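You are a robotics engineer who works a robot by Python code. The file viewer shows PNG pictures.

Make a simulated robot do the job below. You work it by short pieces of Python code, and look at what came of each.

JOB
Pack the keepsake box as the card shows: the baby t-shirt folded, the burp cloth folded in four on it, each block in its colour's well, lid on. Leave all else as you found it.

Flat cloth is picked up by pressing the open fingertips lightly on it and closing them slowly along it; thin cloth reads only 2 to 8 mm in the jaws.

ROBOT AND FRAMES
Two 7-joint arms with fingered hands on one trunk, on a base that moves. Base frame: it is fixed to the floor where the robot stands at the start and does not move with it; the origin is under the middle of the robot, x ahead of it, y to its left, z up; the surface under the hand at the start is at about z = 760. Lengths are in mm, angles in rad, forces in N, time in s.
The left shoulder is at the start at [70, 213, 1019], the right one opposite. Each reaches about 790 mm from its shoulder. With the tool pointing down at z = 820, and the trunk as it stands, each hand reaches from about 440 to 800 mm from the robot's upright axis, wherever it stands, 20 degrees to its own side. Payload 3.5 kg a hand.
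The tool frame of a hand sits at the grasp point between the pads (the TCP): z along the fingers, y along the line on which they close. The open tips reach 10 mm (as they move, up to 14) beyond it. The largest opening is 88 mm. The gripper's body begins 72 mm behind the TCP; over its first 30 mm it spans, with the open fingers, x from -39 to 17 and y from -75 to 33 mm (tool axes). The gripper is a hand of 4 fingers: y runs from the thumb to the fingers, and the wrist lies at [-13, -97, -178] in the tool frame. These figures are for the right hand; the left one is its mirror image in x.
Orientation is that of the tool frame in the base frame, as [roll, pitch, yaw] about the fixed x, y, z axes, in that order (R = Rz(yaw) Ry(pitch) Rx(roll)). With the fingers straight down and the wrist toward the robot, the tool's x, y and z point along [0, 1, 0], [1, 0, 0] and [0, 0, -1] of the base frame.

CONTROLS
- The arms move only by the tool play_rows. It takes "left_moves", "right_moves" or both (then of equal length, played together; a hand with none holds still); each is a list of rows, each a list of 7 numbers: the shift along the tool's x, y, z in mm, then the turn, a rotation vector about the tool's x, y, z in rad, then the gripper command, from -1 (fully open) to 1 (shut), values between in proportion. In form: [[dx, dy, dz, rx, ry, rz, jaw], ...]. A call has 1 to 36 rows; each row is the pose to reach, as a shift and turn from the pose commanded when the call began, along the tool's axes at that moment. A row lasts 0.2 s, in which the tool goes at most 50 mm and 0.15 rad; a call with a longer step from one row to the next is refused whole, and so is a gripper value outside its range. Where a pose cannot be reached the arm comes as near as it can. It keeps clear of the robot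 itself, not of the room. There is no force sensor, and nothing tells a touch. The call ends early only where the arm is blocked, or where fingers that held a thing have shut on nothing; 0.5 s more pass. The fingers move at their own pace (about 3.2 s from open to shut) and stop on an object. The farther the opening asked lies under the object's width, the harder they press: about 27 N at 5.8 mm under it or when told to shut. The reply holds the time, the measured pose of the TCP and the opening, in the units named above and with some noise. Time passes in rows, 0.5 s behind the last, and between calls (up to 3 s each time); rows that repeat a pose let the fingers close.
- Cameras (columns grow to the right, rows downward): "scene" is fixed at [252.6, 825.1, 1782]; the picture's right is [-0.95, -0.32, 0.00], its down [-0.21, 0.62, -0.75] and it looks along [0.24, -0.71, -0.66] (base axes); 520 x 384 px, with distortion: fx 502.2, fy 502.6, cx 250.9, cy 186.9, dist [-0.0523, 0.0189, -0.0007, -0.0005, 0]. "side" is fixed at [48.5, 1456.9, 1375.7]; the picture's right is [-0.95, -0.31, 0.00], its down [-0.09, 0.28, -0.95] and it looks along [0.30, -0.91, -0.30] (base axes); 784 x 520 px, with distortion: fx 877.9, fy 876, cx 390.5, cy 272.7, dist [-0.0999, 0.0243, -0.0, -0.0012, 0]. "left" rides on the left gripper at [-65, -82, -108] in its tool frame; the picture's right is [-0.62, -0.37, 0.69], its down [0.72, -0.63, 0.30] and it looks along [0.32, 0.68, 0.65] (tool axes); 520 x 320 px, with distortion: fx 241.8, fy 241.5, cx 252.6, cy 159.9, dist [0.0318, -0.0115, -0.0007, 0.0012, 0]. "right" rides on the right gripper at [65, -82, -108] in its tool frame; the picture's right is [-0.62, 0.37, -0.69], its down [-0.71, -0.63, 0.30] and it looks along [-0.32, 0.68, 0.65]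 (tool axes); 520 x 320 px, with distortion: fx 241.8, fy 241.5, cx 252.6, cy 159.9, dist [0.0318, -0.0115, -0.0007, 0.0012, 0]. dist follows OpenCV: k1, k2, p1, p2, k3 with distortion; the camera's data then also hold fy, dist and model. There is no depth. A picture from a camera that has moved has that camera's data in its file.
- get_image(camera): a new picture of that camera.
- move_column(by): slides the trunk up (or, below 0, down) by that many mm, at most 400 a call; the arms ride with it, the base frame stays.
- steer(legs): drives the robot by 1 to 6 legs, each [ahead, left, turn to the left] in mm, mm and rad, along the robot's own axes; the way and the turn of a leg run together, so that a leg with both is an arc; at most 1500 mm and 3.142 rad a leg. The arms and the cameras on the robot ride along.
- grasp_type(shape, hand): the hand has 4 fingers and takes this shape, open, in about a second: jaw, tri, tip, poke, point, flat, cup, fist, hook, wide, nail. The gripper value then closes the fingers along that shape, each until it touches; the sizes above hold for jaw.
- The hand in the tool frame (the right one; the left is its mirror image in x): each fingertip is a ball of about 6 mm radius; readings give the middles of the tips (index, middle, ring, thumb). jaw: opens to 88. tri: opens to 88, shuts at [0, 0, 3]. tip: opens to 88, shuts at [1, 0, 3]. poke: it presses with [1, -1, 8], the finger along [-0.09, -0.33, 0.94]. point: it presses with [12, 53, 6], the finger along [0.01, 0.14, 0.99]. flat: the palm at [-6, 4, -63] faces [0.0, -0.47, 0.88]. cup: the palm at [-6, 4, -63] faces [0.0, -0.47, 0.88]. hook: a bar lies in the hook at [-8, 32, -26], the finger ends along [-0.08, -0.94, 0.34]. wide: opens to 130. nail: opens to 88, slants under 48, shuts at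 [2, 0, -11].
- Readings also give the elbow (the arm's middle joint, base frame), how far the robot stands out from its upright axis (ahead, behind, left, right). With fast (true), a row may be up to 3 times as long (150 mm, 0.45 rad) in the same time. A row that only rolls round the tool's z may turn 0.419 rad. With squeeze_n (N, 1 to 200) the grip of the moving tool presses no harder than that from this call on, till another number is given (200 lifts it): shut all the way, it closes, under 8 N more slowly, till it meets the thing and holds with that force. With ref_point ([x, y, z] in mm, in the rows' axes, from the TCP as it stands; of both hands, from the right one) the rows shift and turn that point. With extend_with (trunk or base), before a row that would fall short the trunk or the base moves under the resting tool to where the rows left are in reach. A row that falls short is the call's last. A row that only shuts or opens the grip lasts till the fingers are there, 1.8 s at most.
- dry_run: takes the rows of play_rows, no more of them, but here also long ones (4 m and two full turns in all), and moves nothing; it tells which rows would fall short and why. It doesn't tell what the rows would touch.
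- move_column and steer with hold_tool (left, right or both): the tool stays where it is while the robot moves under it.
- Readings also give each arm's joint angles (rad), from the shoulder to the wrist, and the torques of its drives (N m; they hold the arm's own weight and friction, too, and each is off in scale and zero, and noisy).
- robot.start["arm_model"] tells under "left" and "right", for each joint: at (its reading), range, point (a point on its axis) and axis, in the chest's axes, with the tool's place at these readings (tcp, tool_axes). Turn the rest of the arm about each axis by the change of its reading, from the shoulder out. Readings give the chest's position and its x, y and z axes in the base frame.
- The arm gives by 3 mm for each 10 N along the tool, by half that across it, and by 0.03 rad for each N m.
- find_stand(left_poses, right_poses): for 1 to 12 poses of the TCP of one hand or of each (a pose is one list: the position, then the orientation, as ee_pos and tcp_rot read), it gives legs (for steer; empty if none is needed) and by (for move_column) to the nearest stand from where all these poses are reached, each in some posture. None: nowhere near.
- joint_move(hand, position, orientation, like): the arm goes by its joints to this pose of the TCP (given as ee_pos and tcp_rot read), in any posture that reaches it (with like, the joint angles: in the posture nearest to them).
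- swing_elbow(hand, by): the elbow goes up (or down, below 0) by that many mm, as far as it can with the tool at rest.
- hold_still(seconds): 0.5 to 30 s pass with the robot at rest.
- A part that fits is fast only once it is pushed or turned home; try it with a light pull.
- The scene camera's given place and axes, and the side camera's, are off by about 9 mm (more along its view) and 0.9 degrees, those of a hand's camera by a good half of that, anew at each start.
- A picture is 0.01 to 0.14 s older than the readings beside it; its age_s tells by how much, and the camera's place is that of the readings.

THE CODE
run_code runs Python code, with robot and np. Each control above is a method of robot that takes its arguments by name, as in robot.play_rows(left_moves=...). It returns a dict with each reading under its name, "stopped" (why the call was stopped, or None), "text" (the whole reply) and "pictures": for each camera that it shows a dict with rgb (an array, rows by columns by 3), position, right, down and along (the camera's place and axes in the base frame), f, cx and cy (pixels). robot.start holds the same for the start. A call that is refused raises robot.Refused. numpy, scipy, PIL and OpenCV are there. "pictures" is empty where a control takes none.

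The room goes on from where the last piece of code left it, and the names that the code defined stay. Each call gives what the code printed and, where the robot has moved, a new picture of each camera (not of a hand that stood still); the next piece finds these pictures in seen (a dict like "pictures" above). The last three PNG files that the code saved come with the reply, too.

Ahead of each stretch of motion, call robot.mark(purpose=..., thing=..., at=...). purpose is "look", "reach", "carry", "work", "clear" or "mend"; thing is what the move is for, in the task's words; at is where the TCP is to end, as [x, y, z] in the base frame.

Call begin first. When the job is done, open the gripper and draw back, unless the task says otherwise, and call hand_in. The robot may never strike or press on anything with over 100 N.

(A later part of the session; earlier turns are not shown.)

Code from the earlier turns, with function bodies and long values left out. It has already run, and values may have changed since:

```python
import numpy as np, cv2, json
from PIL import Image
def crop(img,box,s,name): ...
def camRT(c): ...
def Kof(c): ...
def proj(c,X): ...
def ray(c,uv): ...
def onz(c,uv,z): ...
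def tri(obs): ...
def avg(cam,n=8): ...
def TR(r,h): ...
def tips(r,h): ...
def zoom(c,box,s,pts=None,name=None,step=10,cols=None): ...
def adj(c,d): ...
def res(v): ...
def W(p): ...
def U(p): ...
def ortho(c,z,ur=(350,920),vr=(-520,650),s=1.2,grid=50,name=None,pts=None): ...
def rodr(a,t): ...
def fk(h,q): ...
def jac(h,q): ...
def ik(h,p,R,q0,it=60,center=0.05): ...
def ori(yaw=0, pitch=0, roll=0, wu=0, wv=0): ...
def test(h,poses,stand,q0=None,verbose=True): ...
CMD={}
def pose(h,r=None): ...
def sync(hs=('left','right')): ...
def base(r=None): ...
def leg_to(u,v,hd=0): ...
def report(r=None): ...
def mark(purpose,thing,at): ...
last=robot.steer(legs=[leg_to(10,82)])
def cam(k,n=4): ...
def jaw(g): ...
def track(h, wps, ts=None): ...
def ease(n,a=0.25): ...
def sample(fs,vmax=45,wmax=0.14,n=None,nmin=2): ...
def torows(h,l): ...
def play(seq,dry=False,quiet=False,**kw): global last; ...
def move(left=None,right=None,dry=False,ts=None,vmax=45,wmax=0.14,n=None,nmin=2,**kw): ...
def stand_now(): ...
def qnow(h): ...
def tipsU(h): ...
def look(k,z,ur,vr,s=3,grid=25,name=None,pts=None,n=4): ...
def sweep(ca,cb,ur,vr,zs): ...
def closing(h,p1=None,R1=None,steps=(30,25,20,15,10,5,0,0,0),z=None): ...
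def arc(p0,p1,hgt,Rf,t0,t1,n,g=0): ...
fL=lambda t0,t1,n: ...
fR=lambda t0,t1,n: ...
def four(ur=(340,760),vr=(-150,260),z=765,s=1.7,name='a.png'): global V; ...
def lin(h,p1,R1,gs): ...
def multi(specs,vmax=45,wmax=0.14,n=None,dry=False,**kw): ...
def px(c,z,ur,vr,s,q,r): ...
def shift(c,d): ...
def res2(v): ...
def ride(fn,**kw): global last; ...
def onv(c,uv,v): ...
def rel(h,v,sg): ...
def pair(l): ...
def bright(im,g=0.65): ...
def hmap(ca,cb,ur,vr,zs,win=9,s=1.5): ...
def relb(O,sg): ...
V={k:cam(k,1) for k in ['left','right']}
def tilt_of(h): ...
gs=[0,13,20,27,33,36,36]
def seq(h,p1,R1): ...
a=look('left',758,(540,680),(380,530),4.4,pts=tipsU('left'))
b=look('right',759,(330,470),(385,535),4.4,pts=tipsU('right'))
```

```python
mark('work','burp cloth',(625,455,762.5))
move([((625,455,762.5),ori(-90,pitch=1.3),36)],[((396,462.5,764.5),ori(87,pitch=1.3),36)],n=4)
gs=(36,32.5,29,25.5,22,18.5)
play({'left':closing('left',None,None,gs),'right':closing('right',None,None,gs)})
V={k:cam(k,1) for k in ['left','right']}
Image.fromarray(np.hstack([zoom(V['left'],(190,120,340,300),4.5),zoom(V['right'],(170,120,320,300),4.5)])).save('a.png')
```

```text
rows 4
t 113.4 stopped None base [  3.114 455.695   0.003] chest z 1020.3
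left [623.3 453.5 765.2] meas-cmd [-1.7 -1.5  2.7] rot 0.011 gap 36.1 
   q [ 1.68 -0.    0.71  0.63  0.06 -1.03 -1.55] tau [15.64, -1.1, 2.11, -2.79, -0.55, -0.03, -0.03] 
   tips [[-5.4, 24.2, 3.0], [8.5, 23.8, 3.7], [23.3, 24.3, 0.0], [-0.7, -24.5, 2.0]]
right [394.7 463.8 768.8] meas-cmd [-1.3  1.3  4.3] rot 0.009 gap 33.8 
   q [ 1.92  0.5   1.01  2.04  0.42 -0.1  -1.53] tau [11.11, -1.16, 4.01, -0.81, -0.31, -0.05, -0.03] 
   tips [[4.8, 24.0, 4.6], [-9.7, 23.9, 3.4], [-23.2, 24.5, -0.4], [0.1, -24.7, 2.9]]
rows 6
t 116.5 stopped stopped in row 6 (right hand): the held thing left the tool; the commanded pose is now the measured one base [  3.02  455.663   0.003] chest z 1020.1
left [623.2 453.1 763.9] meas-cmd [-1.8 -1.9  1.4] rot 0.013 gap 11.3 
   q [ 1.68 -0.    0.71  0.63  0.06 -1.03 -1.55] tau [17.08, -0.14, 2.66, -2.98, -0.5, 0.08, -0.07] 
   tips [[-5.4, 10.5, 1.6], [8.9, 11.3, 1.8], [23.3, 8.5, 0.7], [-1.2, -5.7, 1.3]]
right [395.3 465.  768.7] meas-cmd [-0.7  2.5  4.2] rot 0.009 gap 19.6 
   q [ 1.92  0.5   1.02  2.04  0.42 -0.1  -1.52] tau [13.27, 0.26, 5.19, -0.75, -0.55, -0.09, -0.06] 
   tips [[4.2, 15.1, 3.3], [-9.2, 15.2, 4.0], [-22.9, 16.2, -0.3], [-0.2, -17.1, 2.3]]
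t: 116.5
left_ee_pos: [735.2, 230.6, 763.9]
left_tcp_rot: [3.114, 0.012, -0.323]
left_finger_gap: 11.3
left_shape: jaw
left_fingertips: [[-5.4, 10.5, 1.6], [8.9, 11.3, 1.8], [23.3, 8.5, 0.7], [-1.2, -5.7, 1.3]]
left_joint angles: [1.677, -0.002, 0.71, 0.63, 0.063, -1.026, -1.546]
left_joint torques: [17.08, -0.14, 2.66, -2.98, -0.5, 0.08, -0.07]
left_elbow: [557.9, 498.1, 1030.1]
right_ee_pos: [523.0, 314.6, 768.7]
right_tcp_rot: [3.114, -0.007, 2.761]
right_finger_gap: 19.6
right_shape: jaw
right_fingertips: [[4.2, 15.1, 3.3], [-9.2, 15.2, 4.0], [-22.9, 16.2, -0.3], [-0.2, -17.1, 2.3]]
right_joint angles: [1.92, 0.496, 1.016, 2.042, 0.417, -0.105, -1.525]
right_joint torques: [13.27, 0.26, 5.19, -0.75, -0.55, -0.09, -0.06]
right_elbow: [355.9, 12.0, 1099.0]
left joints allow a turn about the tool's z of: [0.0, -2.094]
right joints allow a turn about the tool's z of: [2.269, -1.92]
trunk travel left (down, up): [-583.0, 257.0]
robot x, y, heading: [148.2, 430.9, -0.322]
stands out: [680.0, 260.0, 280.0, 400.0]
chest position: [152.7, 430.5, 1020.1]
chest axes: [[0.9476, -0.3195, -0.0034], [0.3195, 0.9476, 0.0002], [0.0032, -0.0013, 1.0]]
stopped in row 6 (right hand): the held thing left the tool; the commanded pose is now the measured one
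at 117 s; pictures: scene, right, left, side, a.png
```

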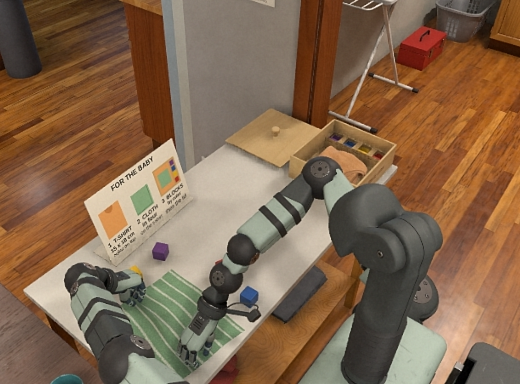

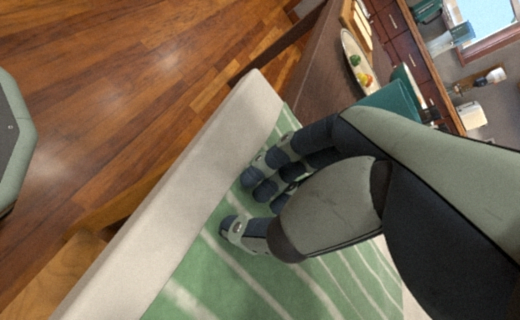

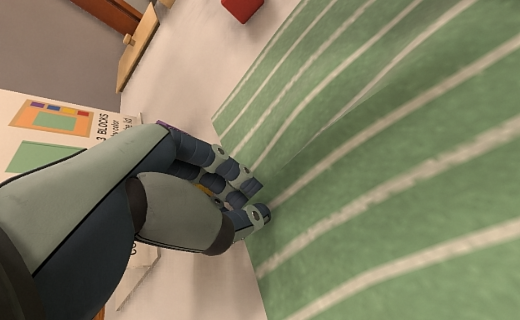

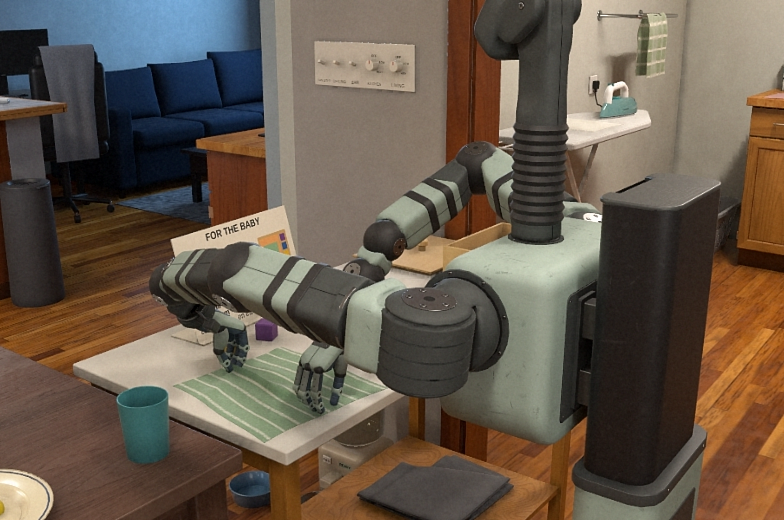

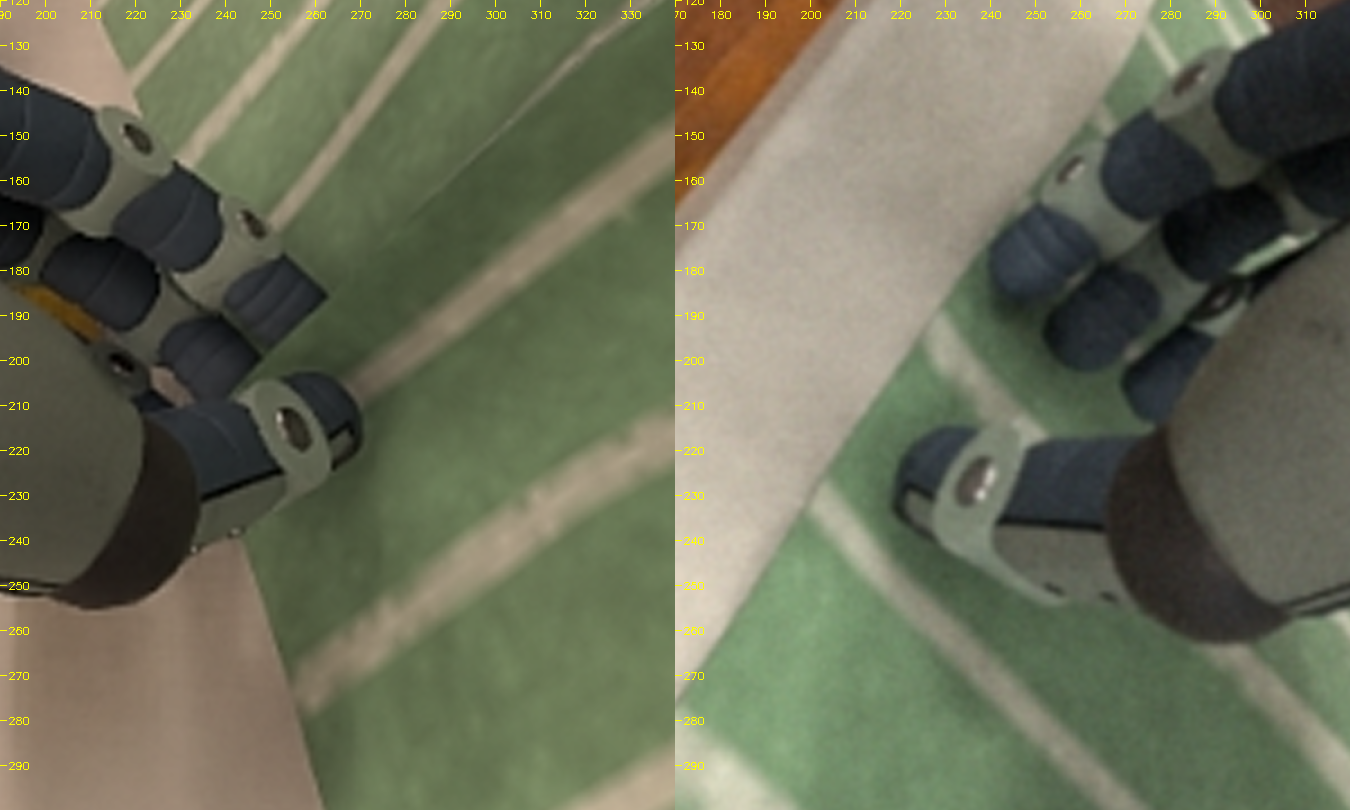

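```python
a=look('left',758,(480,680),(380,530),4.4,pts=tipsU('left'));b=look('right',759,(330,530),(385,535),4.4,pts=tipsU('right'))
Image.fromarray(np.hstack([a,b])).save('a.png')
zoom(cam('side'),(165,330,400,455),5.5,None,'b.png')
print(robot.dry_run(left_moves=[[0,0,0,0,0,0,jaw(18.5)]],right_moves=[[0,0,0,0,0,0,jaw(18.5)]])['text'])
print(tips(last,'left').round(1),tips(last,'right').round(1))
```

```text
every row is in reach
left fingertips at the last pose, as now bent (base frame): [[727.0, 222.0, 762.0], [740.0, 218.0, 762.0], [754.0, 216.0, 764.0], [735.0, 236.0, 762.0]]
right fingertips at the last pose, as now bent (base frame): [[524.0, 330.0, 765.0], [537.0, 325.0, 764.0], [550.0, 321.0, 768.0], [516.0, 298.0, 764.0]]
[[726.7 222.3 762.7]
 [740.  217.  762.3]
 [754.6 215.1 763.2]
 [735.8 236.4 762.5]] [[524.7 330.3 765.8]
 [537.2 325.4 765.1]
 [550.3 321.1 769.3]
 [516.8 298.7 765.9]]
at 117 s; pictures: scene, side, a.png, b.png
```

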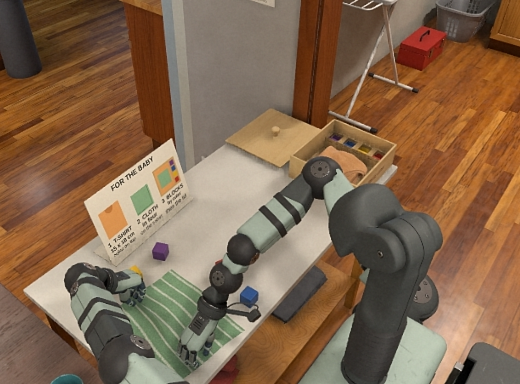

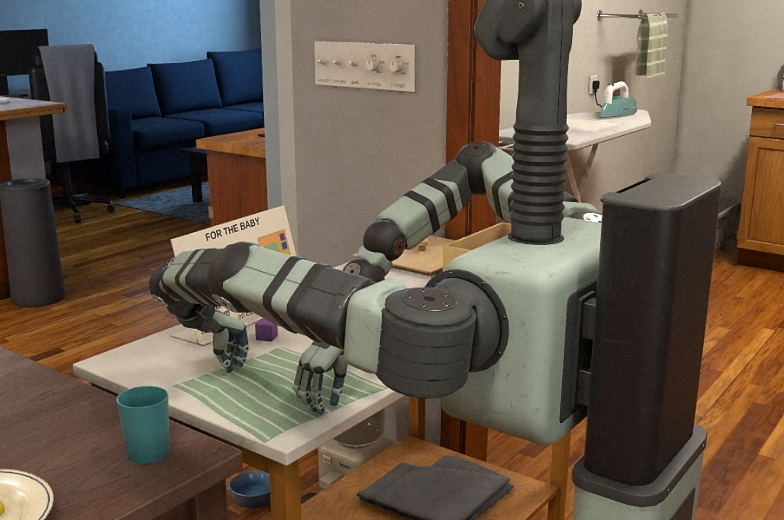

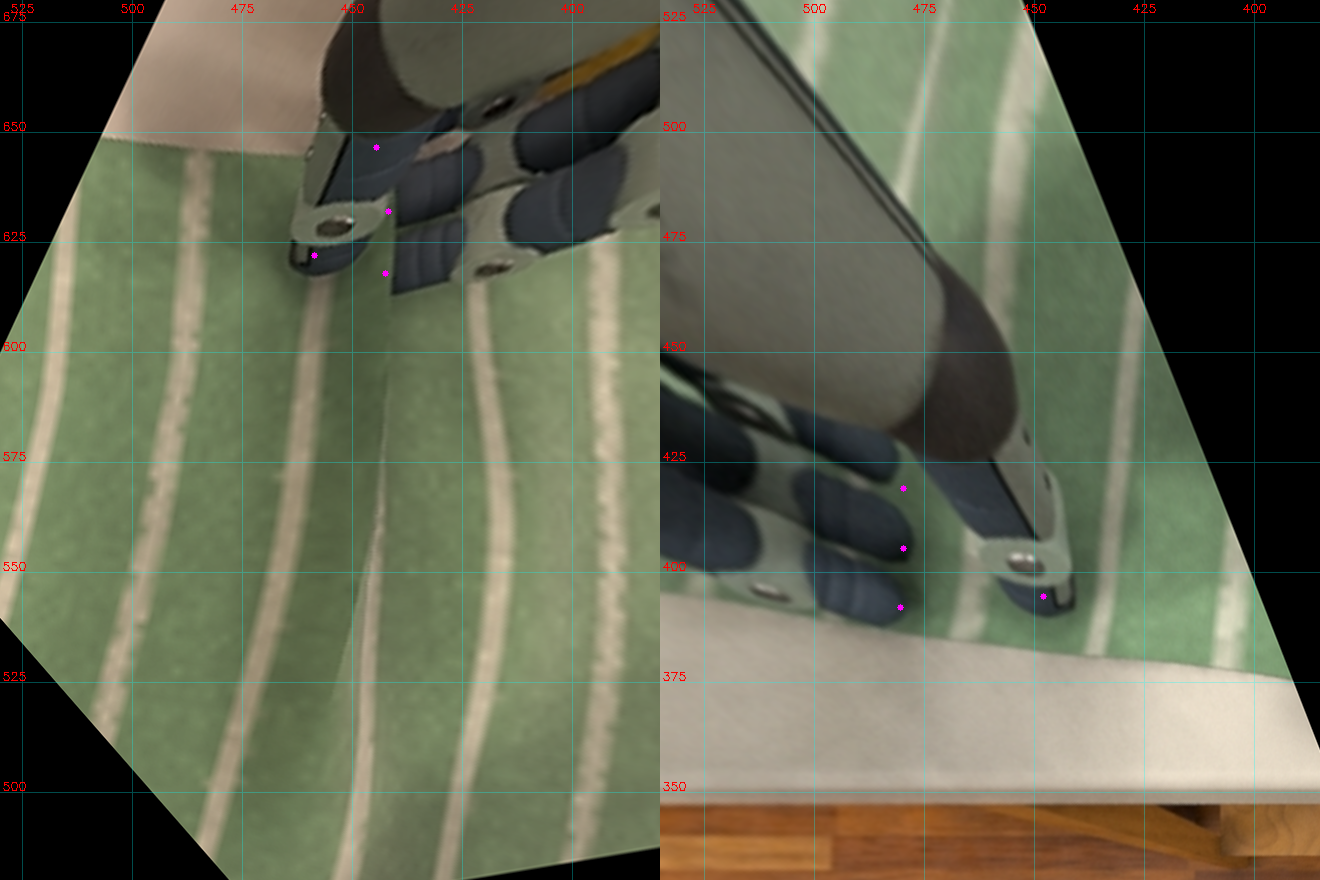

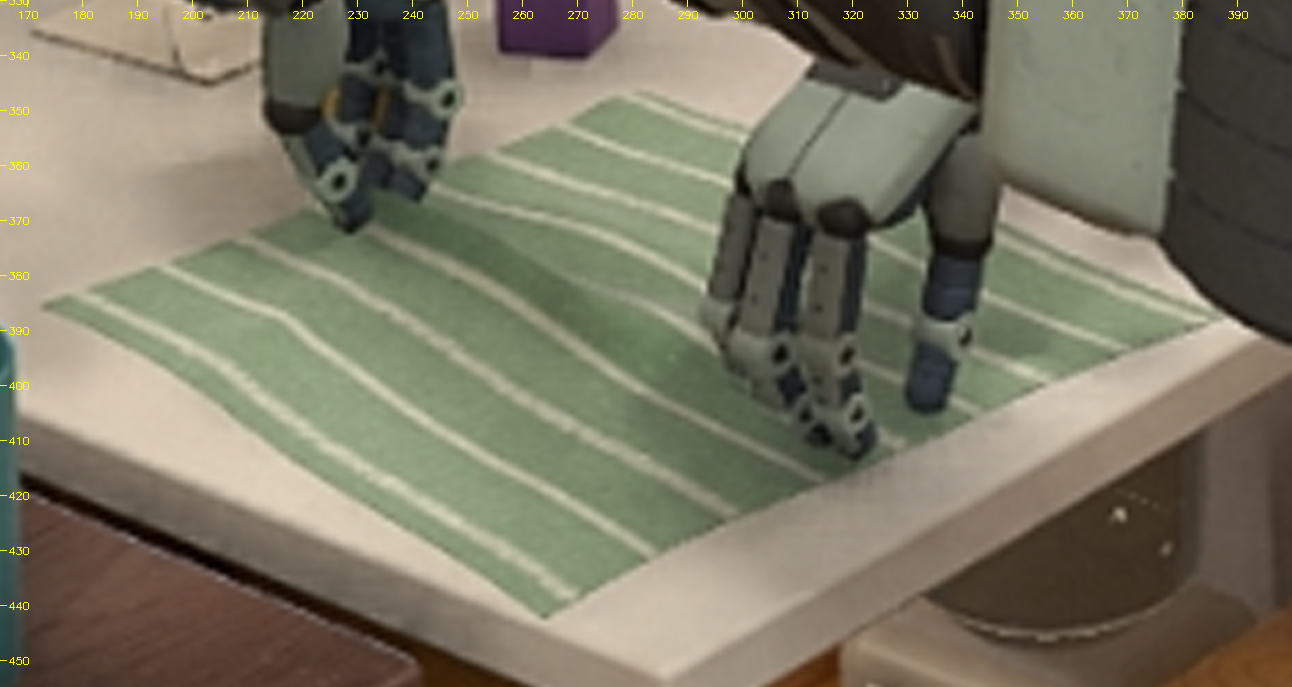

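```python
sync()
for h in CMD: CMD[h]=(CMD[h][0]-[0,0,0.6],CMD[h][1])
GAP={'left':11.,'right':19.}
mark('work','burp cloth',(622,453,800))
pl=CMD['left'][0].copy();pr=CMD['right'][0].copy()
RL=ori(-90,pitch=1.3);RR=ori(87,pitch=1.3)
l=[(pl,RL,5),(pl,RL,0),(pl,RL,0),(pl,RL,0)]+[(pl+[-0.1*d,0,d],RL,0) for d in (4,12,22,32,38,40)]
r=[(pr+[1,0,6],RR,19),(pr+[2,0,12],RR,24),(pr+[3,0,15],RR,29),(pr+[4,0,16],RR,34)]+[(pr+[5,0,16],RR,38)]*6
play({'left':l,'right':r})
b=look('right',759,(330,530),(385,535),4.4,pts=tipsU('right'))
Image.fromarray(b).save('a.png')
zoom(cam('side'),(165,310,400,455),5.5,None,'b.png')
```

```text
rows 10
t 118.9 stopped None base [  3.02  455.663   0.003] chest z 1020.1
left [619.6 453.3 803.4] meas-cmd [0.3 0.2 0.1] rot 0.008 gap 3.0 
   q [ 1.8   0.04  0.72  0.76  0.08 -1.01 -1.51] tau [17.89, -0.88, 3.54, -3.96, -0.77, -0.03, 0.03] 
   tips [[-6.8, 7.2, 2.5], [10.8, 6.5, 1.9], [23.7, 4.1, -0.6], [-0.8, 1.1, -0.6]]
right [400.1 464.6 783.8] meas-cmd [-0.2 -0.4 -0.3] rot 0.007 gap 36.6 
   q [ 1.96  0.5   1.03  2.04  0.43 -0.13 -1.5 ] tau [13.17, -0.51, 6.24, -1.3, -0.94, 0.05, 0.07] 
   tips [[5.7, 24.9, 3.2], [-9.3, 24.9, 3.1], [-23.5, 24.7, 0.2], [-0.1, -25.0, 2.8]]
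at 120 s; pictures: scene, right, left, side, a.png, b.png
```

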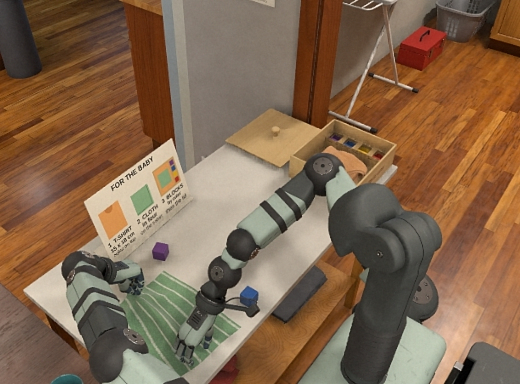

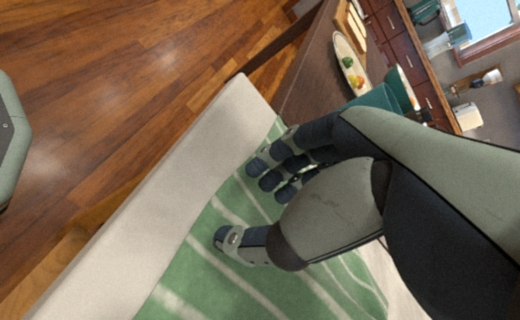

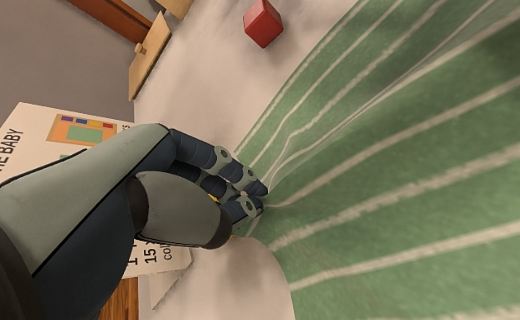

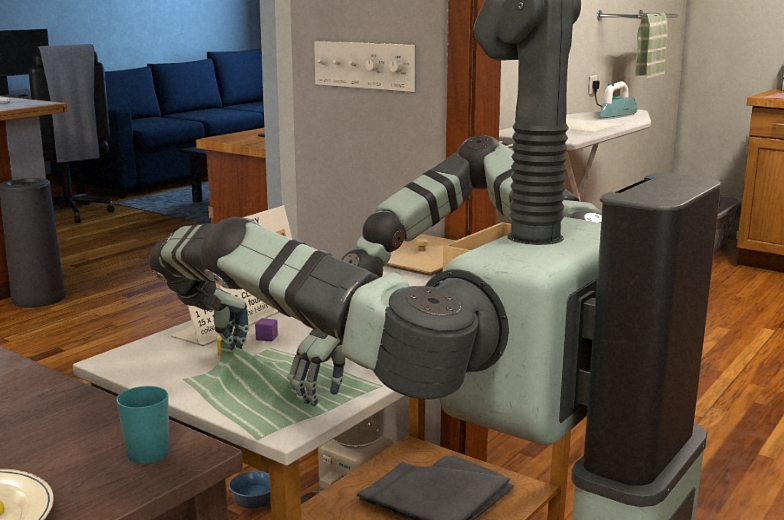

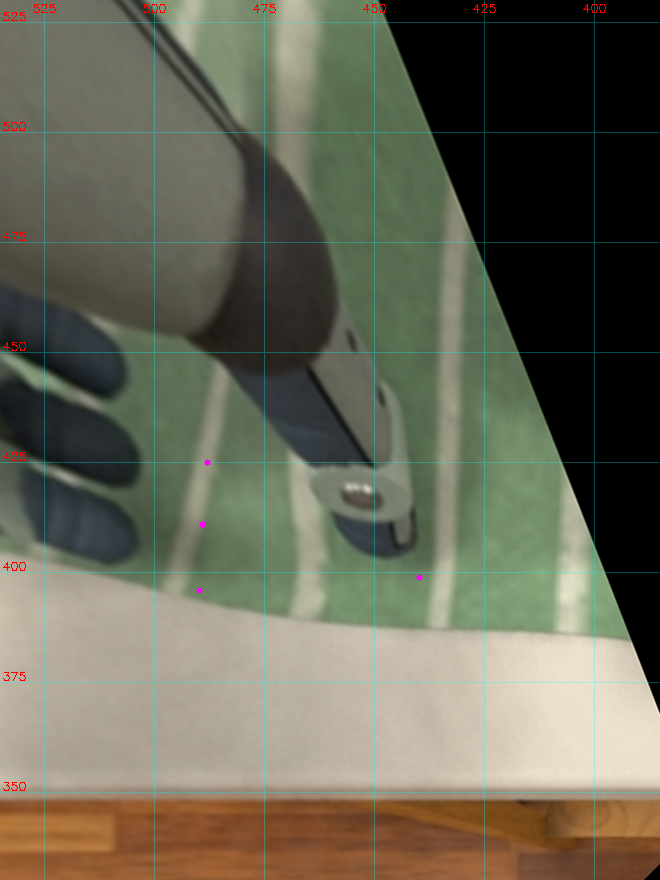

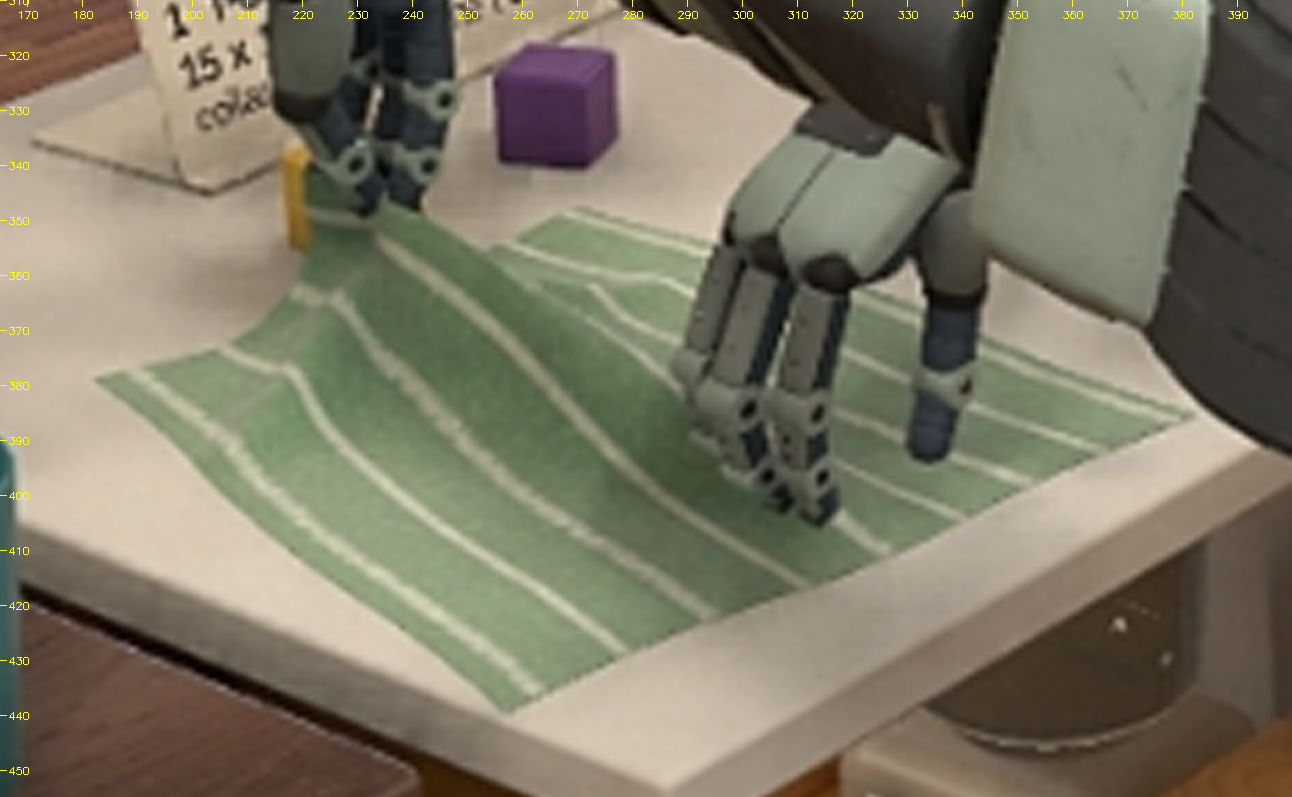

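```python
report()
print(CMD, GAP)
```

```text
t 118.9 stopped None base [  3.02  455.663   0.003] chest z 1020.1
left [619.6 453.3 803.4] meas-cmd [0.3 0.2 0.1] rot 0.008 gap 3.0 
   q [ 1.8   0.04  0.72  0.76  0.08 -1.01 -1.51] tau [17.89, -0.88, 3.54, -3.96, -0.77, -0.03, 0.03] 
   tips [[-6.8, 7.2, 2.5], [10.8, 6.5, 1.9], [23.7, 4.1, -0.6], [-0.8, 1.1, -0.6]]
right [400.1 464.6 783.8] meas-cmd [-0.2 -0.4 -0.3] rot 0.007 gap 36.6 
   q [ 1.96  0.5   1.03  2.04  0.43 -0.13 -1.5 ] tau [13.17, -0.51, 6.24, -1.3, -0.94, 0.05, 0.07] 
   tips [[5.7, 24.9, 3.2], [-9.3, 24.9, 3.1], [-23.5, 24.7, 0.2], [-0.1, -25.0, 2.8]]
{'left': (array([619.247, 453.054, 803.3  ]), array([[ 1.   ,  0.   ,  0.   ],
       [ 0.   , -1.   , -0.023],
       [ 0.   ,  0.023, -1.   ]])), 'right': (array([400.338, 464.984, 784.1  ]), array([[-0.999,  0.052,  0.001],
       [ 0.052,  0.998,  0.023],
       [ 0.   ,  0.023, -1.   ]]))} {'left': 0, 'right': 38}
at 120 s; pictures: none, as the robot has not moved
```

```python
cs={k:cam(k,4) for k in ['scene','side','left','right']}
a=np.vstack([cv2.resize(cs['left']['rgb'],None,fx=1.8,fy=1.8,interpolation=cv2.INTER_CUBIC),cv2.resize(cs['right']['rgb'],None,fx=1.8,fy=1.8,interpolation=cv2.INTER_CUBIC)])
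Image.fromarray(a).save('a.png')
pp=proj(cs['scene'],W(np.array([[505,465,770.]])))[0]; print(pp)
zoom(cs['scene'],(pp[0]-100,pp[1]-90,pp[0]+100,pp[1]+80),5,name='b.png',step=0)
pp=proj(cs['side'],W(np.array([[505,465,770.]])))[0]; print(pp)
zoom(cs['side'],(pp[0]-170,pp[1]-130,pp[0]+170,pp[1]+90),3.2,name='c.png',step=0)
```

```text
[165.297 329.166]
[276.405 383.157]
at 126 s; pictures: a.png, b.png, c.png
```

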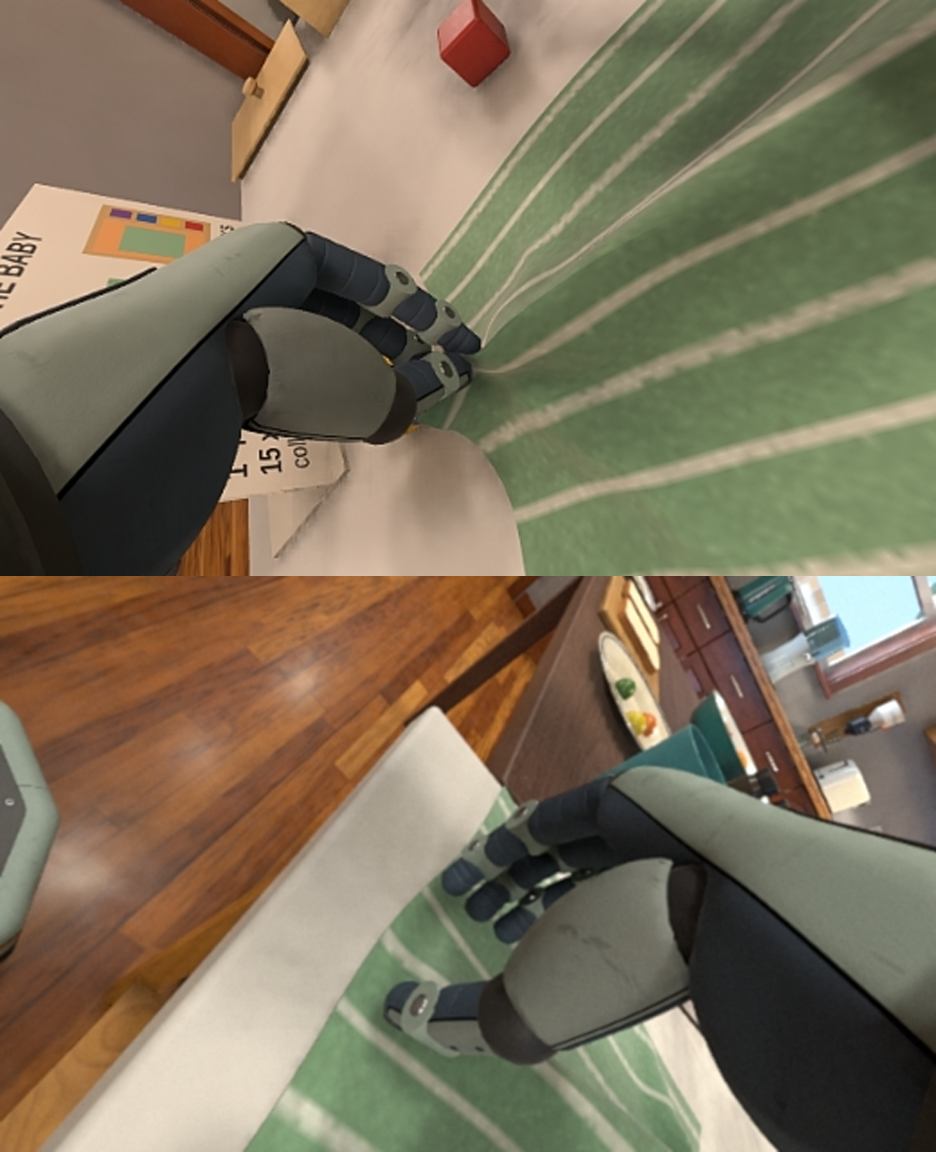

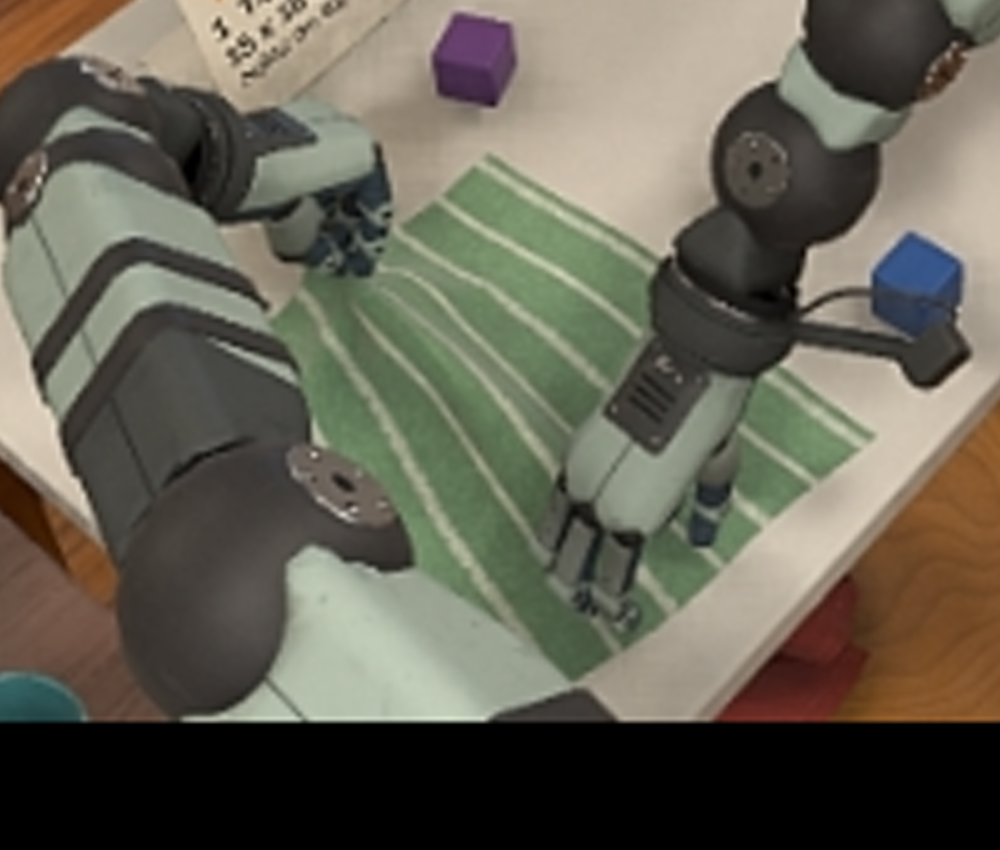

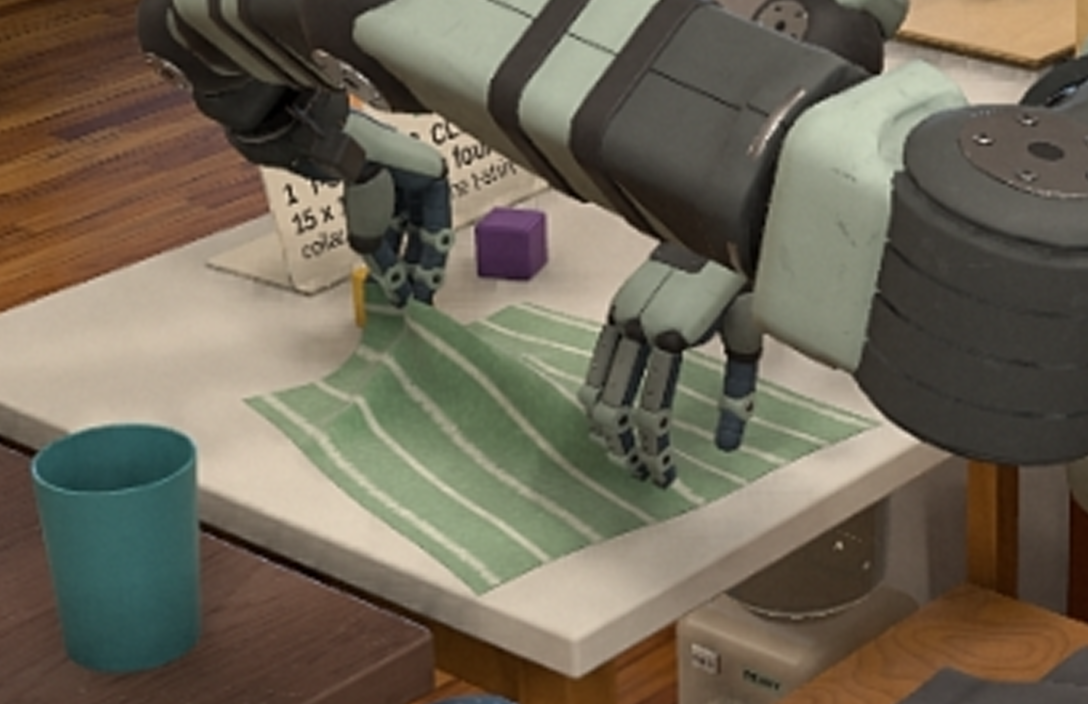

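```python
mark('reach','burp cloth',(412,468,766))
move(left=[((617,453,818),CMD['left'][1],0)],right=[((412,468,775),ori(88,1.3),38)],n=3)
cs={k:cam(k,4) for k in ['side','left','right']}
a=np.vstack([cv2.resize(cs['left']['rgb'],None,fx=1.8,fy=1.8,interpolation=cv2.INTER_CUBIC),cv2.resize(cs['right']['rgb'],None,fx=1.8,fy=1.8,interpolation=cv2.INTER_CUBIC)])
Image.fromarray(a).save('a.png')
ortho(cs['right'],761,(360,480),(380,560),5,10,name='b.png',pts=[t[:2] for t in tipsU('right')])
zoom(cs['side'],(pp[0]-170,pp[1]-130,pp[0]+170,pp[1]+90),3.2,name='c.png',step=0)
```

```text
rows 3
t 127.1 stopped None base [  3.114 455.695   0.003] chest z 1020.0
left [617.1 453.4 818.1] meas-cmd [0.1 0.4 0.1] rot 0.008 gap 1.6 
   q [ 1.84  0.05  0.72  0.8   0.08 -1.01 -1.5 ] tau [17.73, -0.84, 3.65, -4.12, -0.82, -0.05, 0.06] 
   tips [[-5.6, 7.9, 3.5], [10.6, 7.7, 2.6], [23.7, 4.1, -0.6], [1.5, 2.1, -1.0]]
right [412.1 467.3 774.4] meas-cmd [ 0.1 -0.7 -0.6] rot 0.004 gap 36.6 
   q [ 1.93  0.47  1.01  1.97  0.42 -0.17 -1.55] tau [13.81, -0.58, 6.26, -1.15, -0.96, 0.11, 0.05] 
   tips [[5.7, 24.9, 3.2], [-9.3, 24.9, 3.1], [-23.5, 24.7, 0.2], [-0.1, -25.0, 2.8]]
at 127 s; pictures: scene, right, left, side, a.png, b.png, c.png
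```

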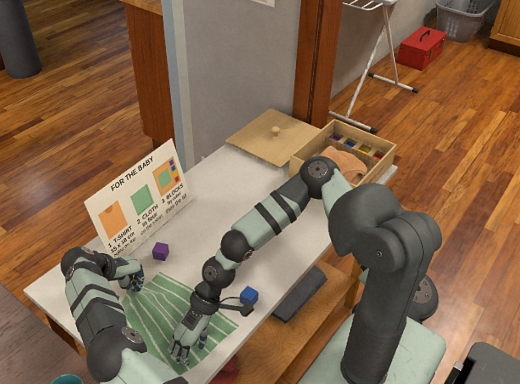

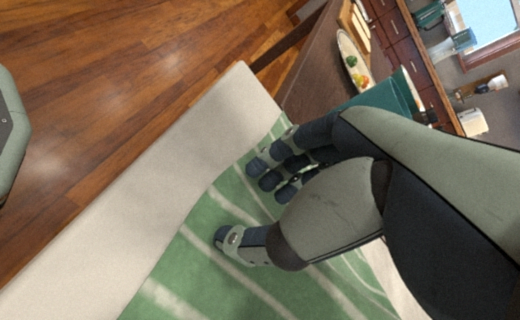

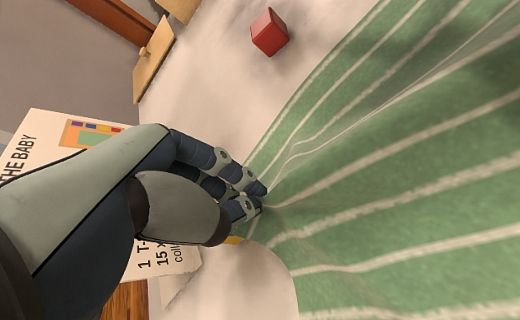

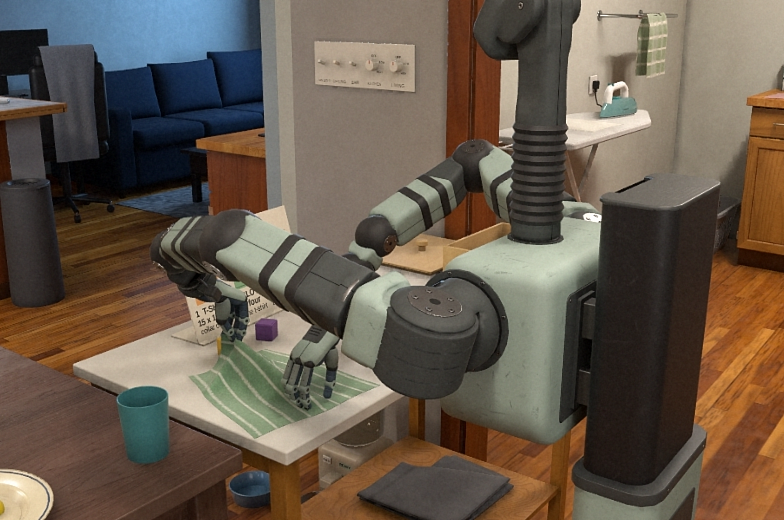

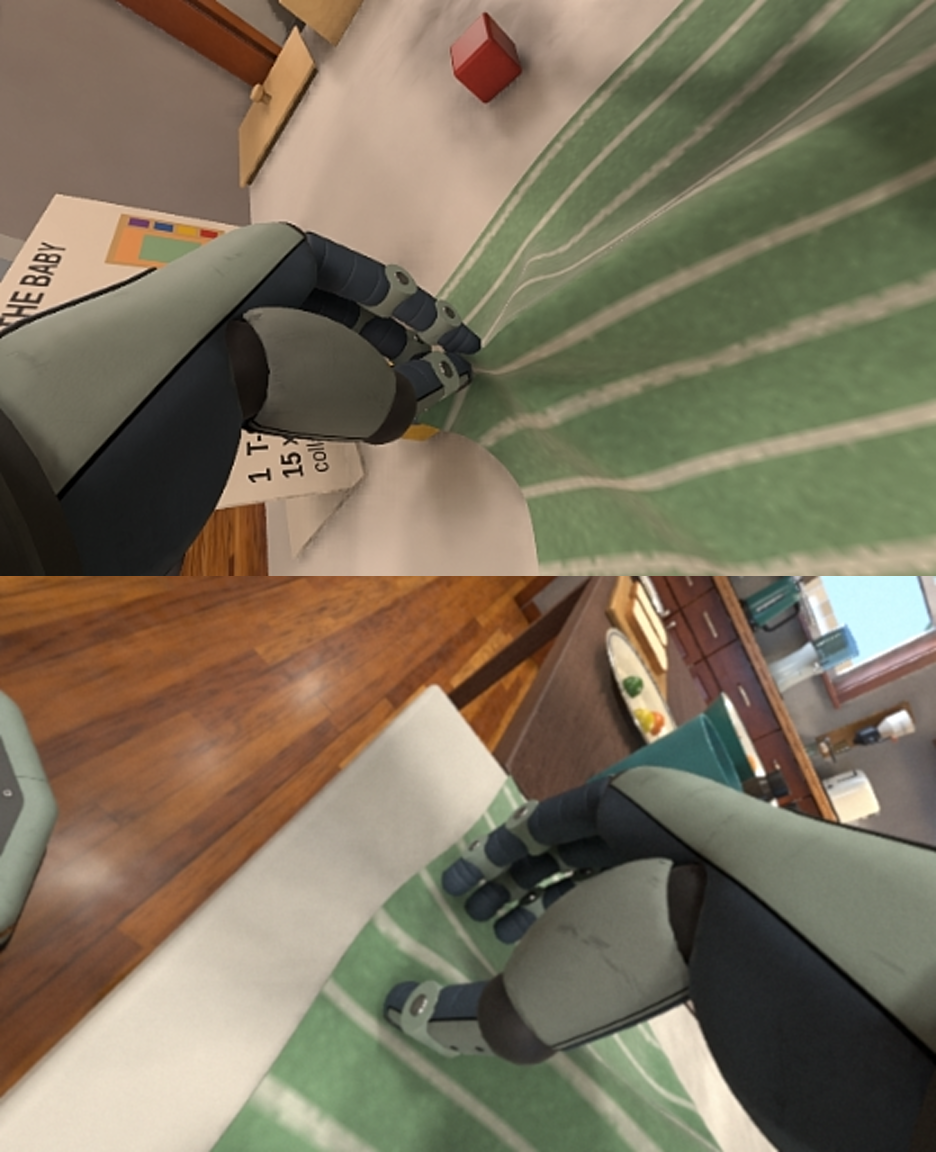

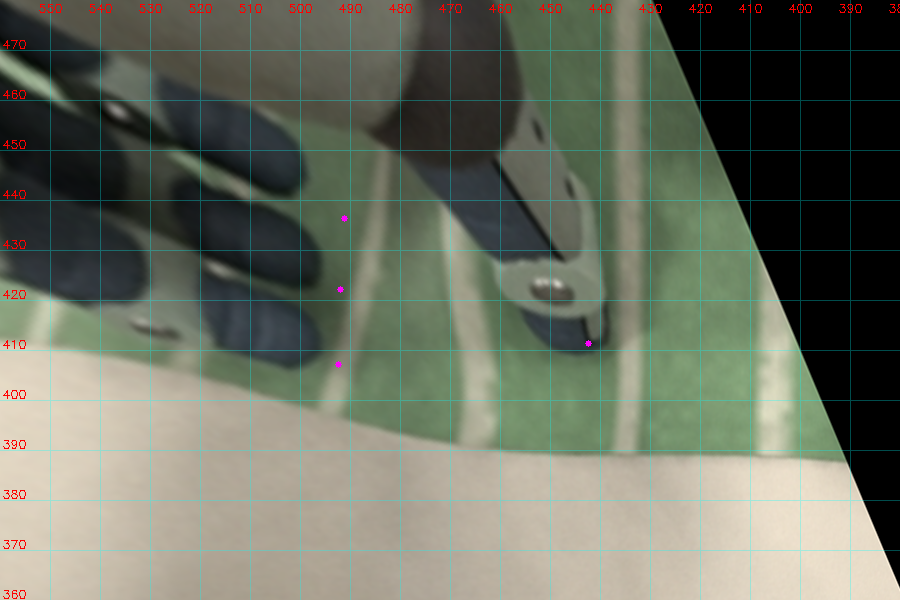

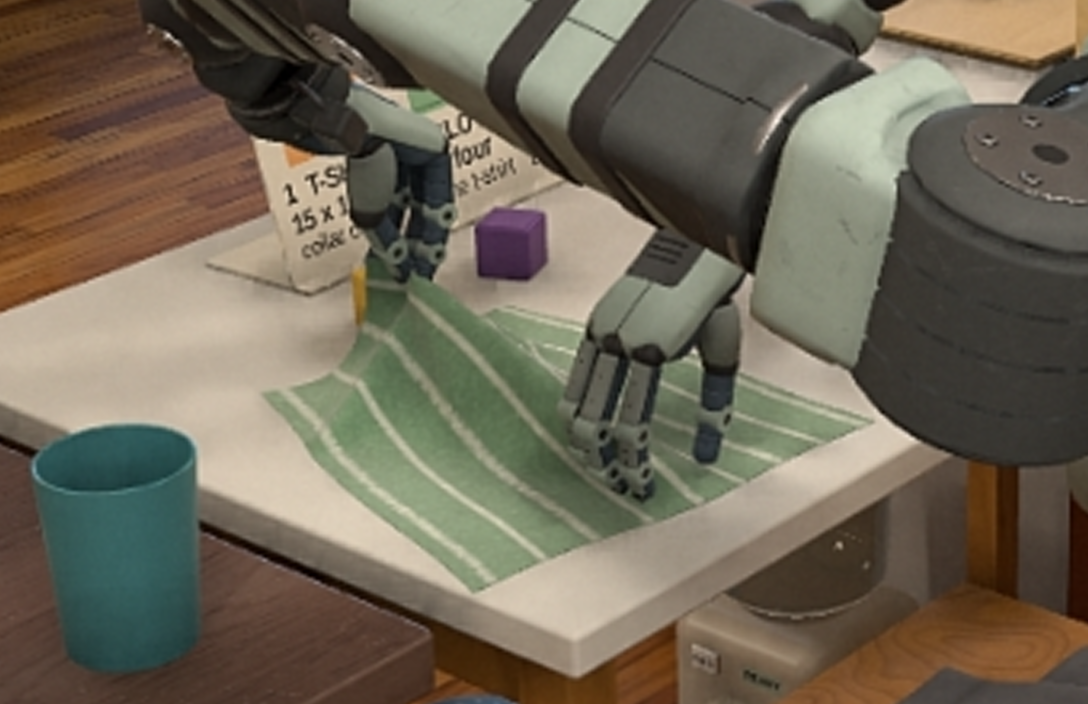

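```python
mark('work','burp cloth',(414,470,767))
R=ori(89,1.3)
seq=[((413,469.5,769),R,38),((414,470,765.8),R,38)]
seq+=[((414,470,765.8),R,g) for g in (33,28,23,18,13,8,3,0,0)]
seq+=[((414,470,768),R,0),((414,470,772),R,0),((414,470,780),R,0)]
play({'right':seq})
cs={k:cam(k,4) for k in ['side','left','right']}
a=np.vstack([cv2.resize(cs['left']['rgb'],None,fx=1.8,fy=1.8,interpolation=cv2.INTER_CUBIC),cv2.resize(cs['right']['rgb'],None,fx=1.8,fy=1.8,interpolation=cv2.INTER_CUBIC)])
Image.fromarray(a).save('a.png')
zoom(cs['side'],(pp[0]-170,pp[1]-130,pp[0]+170,pp[1]+90),3.2,name='c.png',step=0)
```

```text
rows 14
t 131.2 stopped None base [  3.02  455.663   0.003] chest z 1020.0
left [617.  453.3 818.2] meas-cmd [0.  0.3 0.2] rot 0.008 gap 1.4 
   q [ 1.84  0.05  0.72  0.8   0.08 -1.01 -1.5 ] tau [17.46, -0.53, 3.58, -4.05, -0.86, 0.13, -0.06] 
   tips [[-5.6, 7.9, 3.5], [10.6, 7.7, 2.6], [23.7, 4.1, -0.6], [1.5, 2.1, -1.0]]
right [413.7 469.1 780. ] meas-cmd [-0.3 -0.9 -0. ] rot 0.004 gap 4.6 
   q [ 1.95  0.46  1.02  1.96  0.41 -0.2  -1.55] tau [13.68, -0.49, 6.1, -1.11, -0.96, -0.17, 0.09] 
   tips [[3.8, 11.3, 4.5], [-9.4, 5.4, 1.1], [-22.6, 3.4, 1.0], [2.2, 0.7, -0.7]]
at 133 s; pictures: scene, right, side, a.png, c.png
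```

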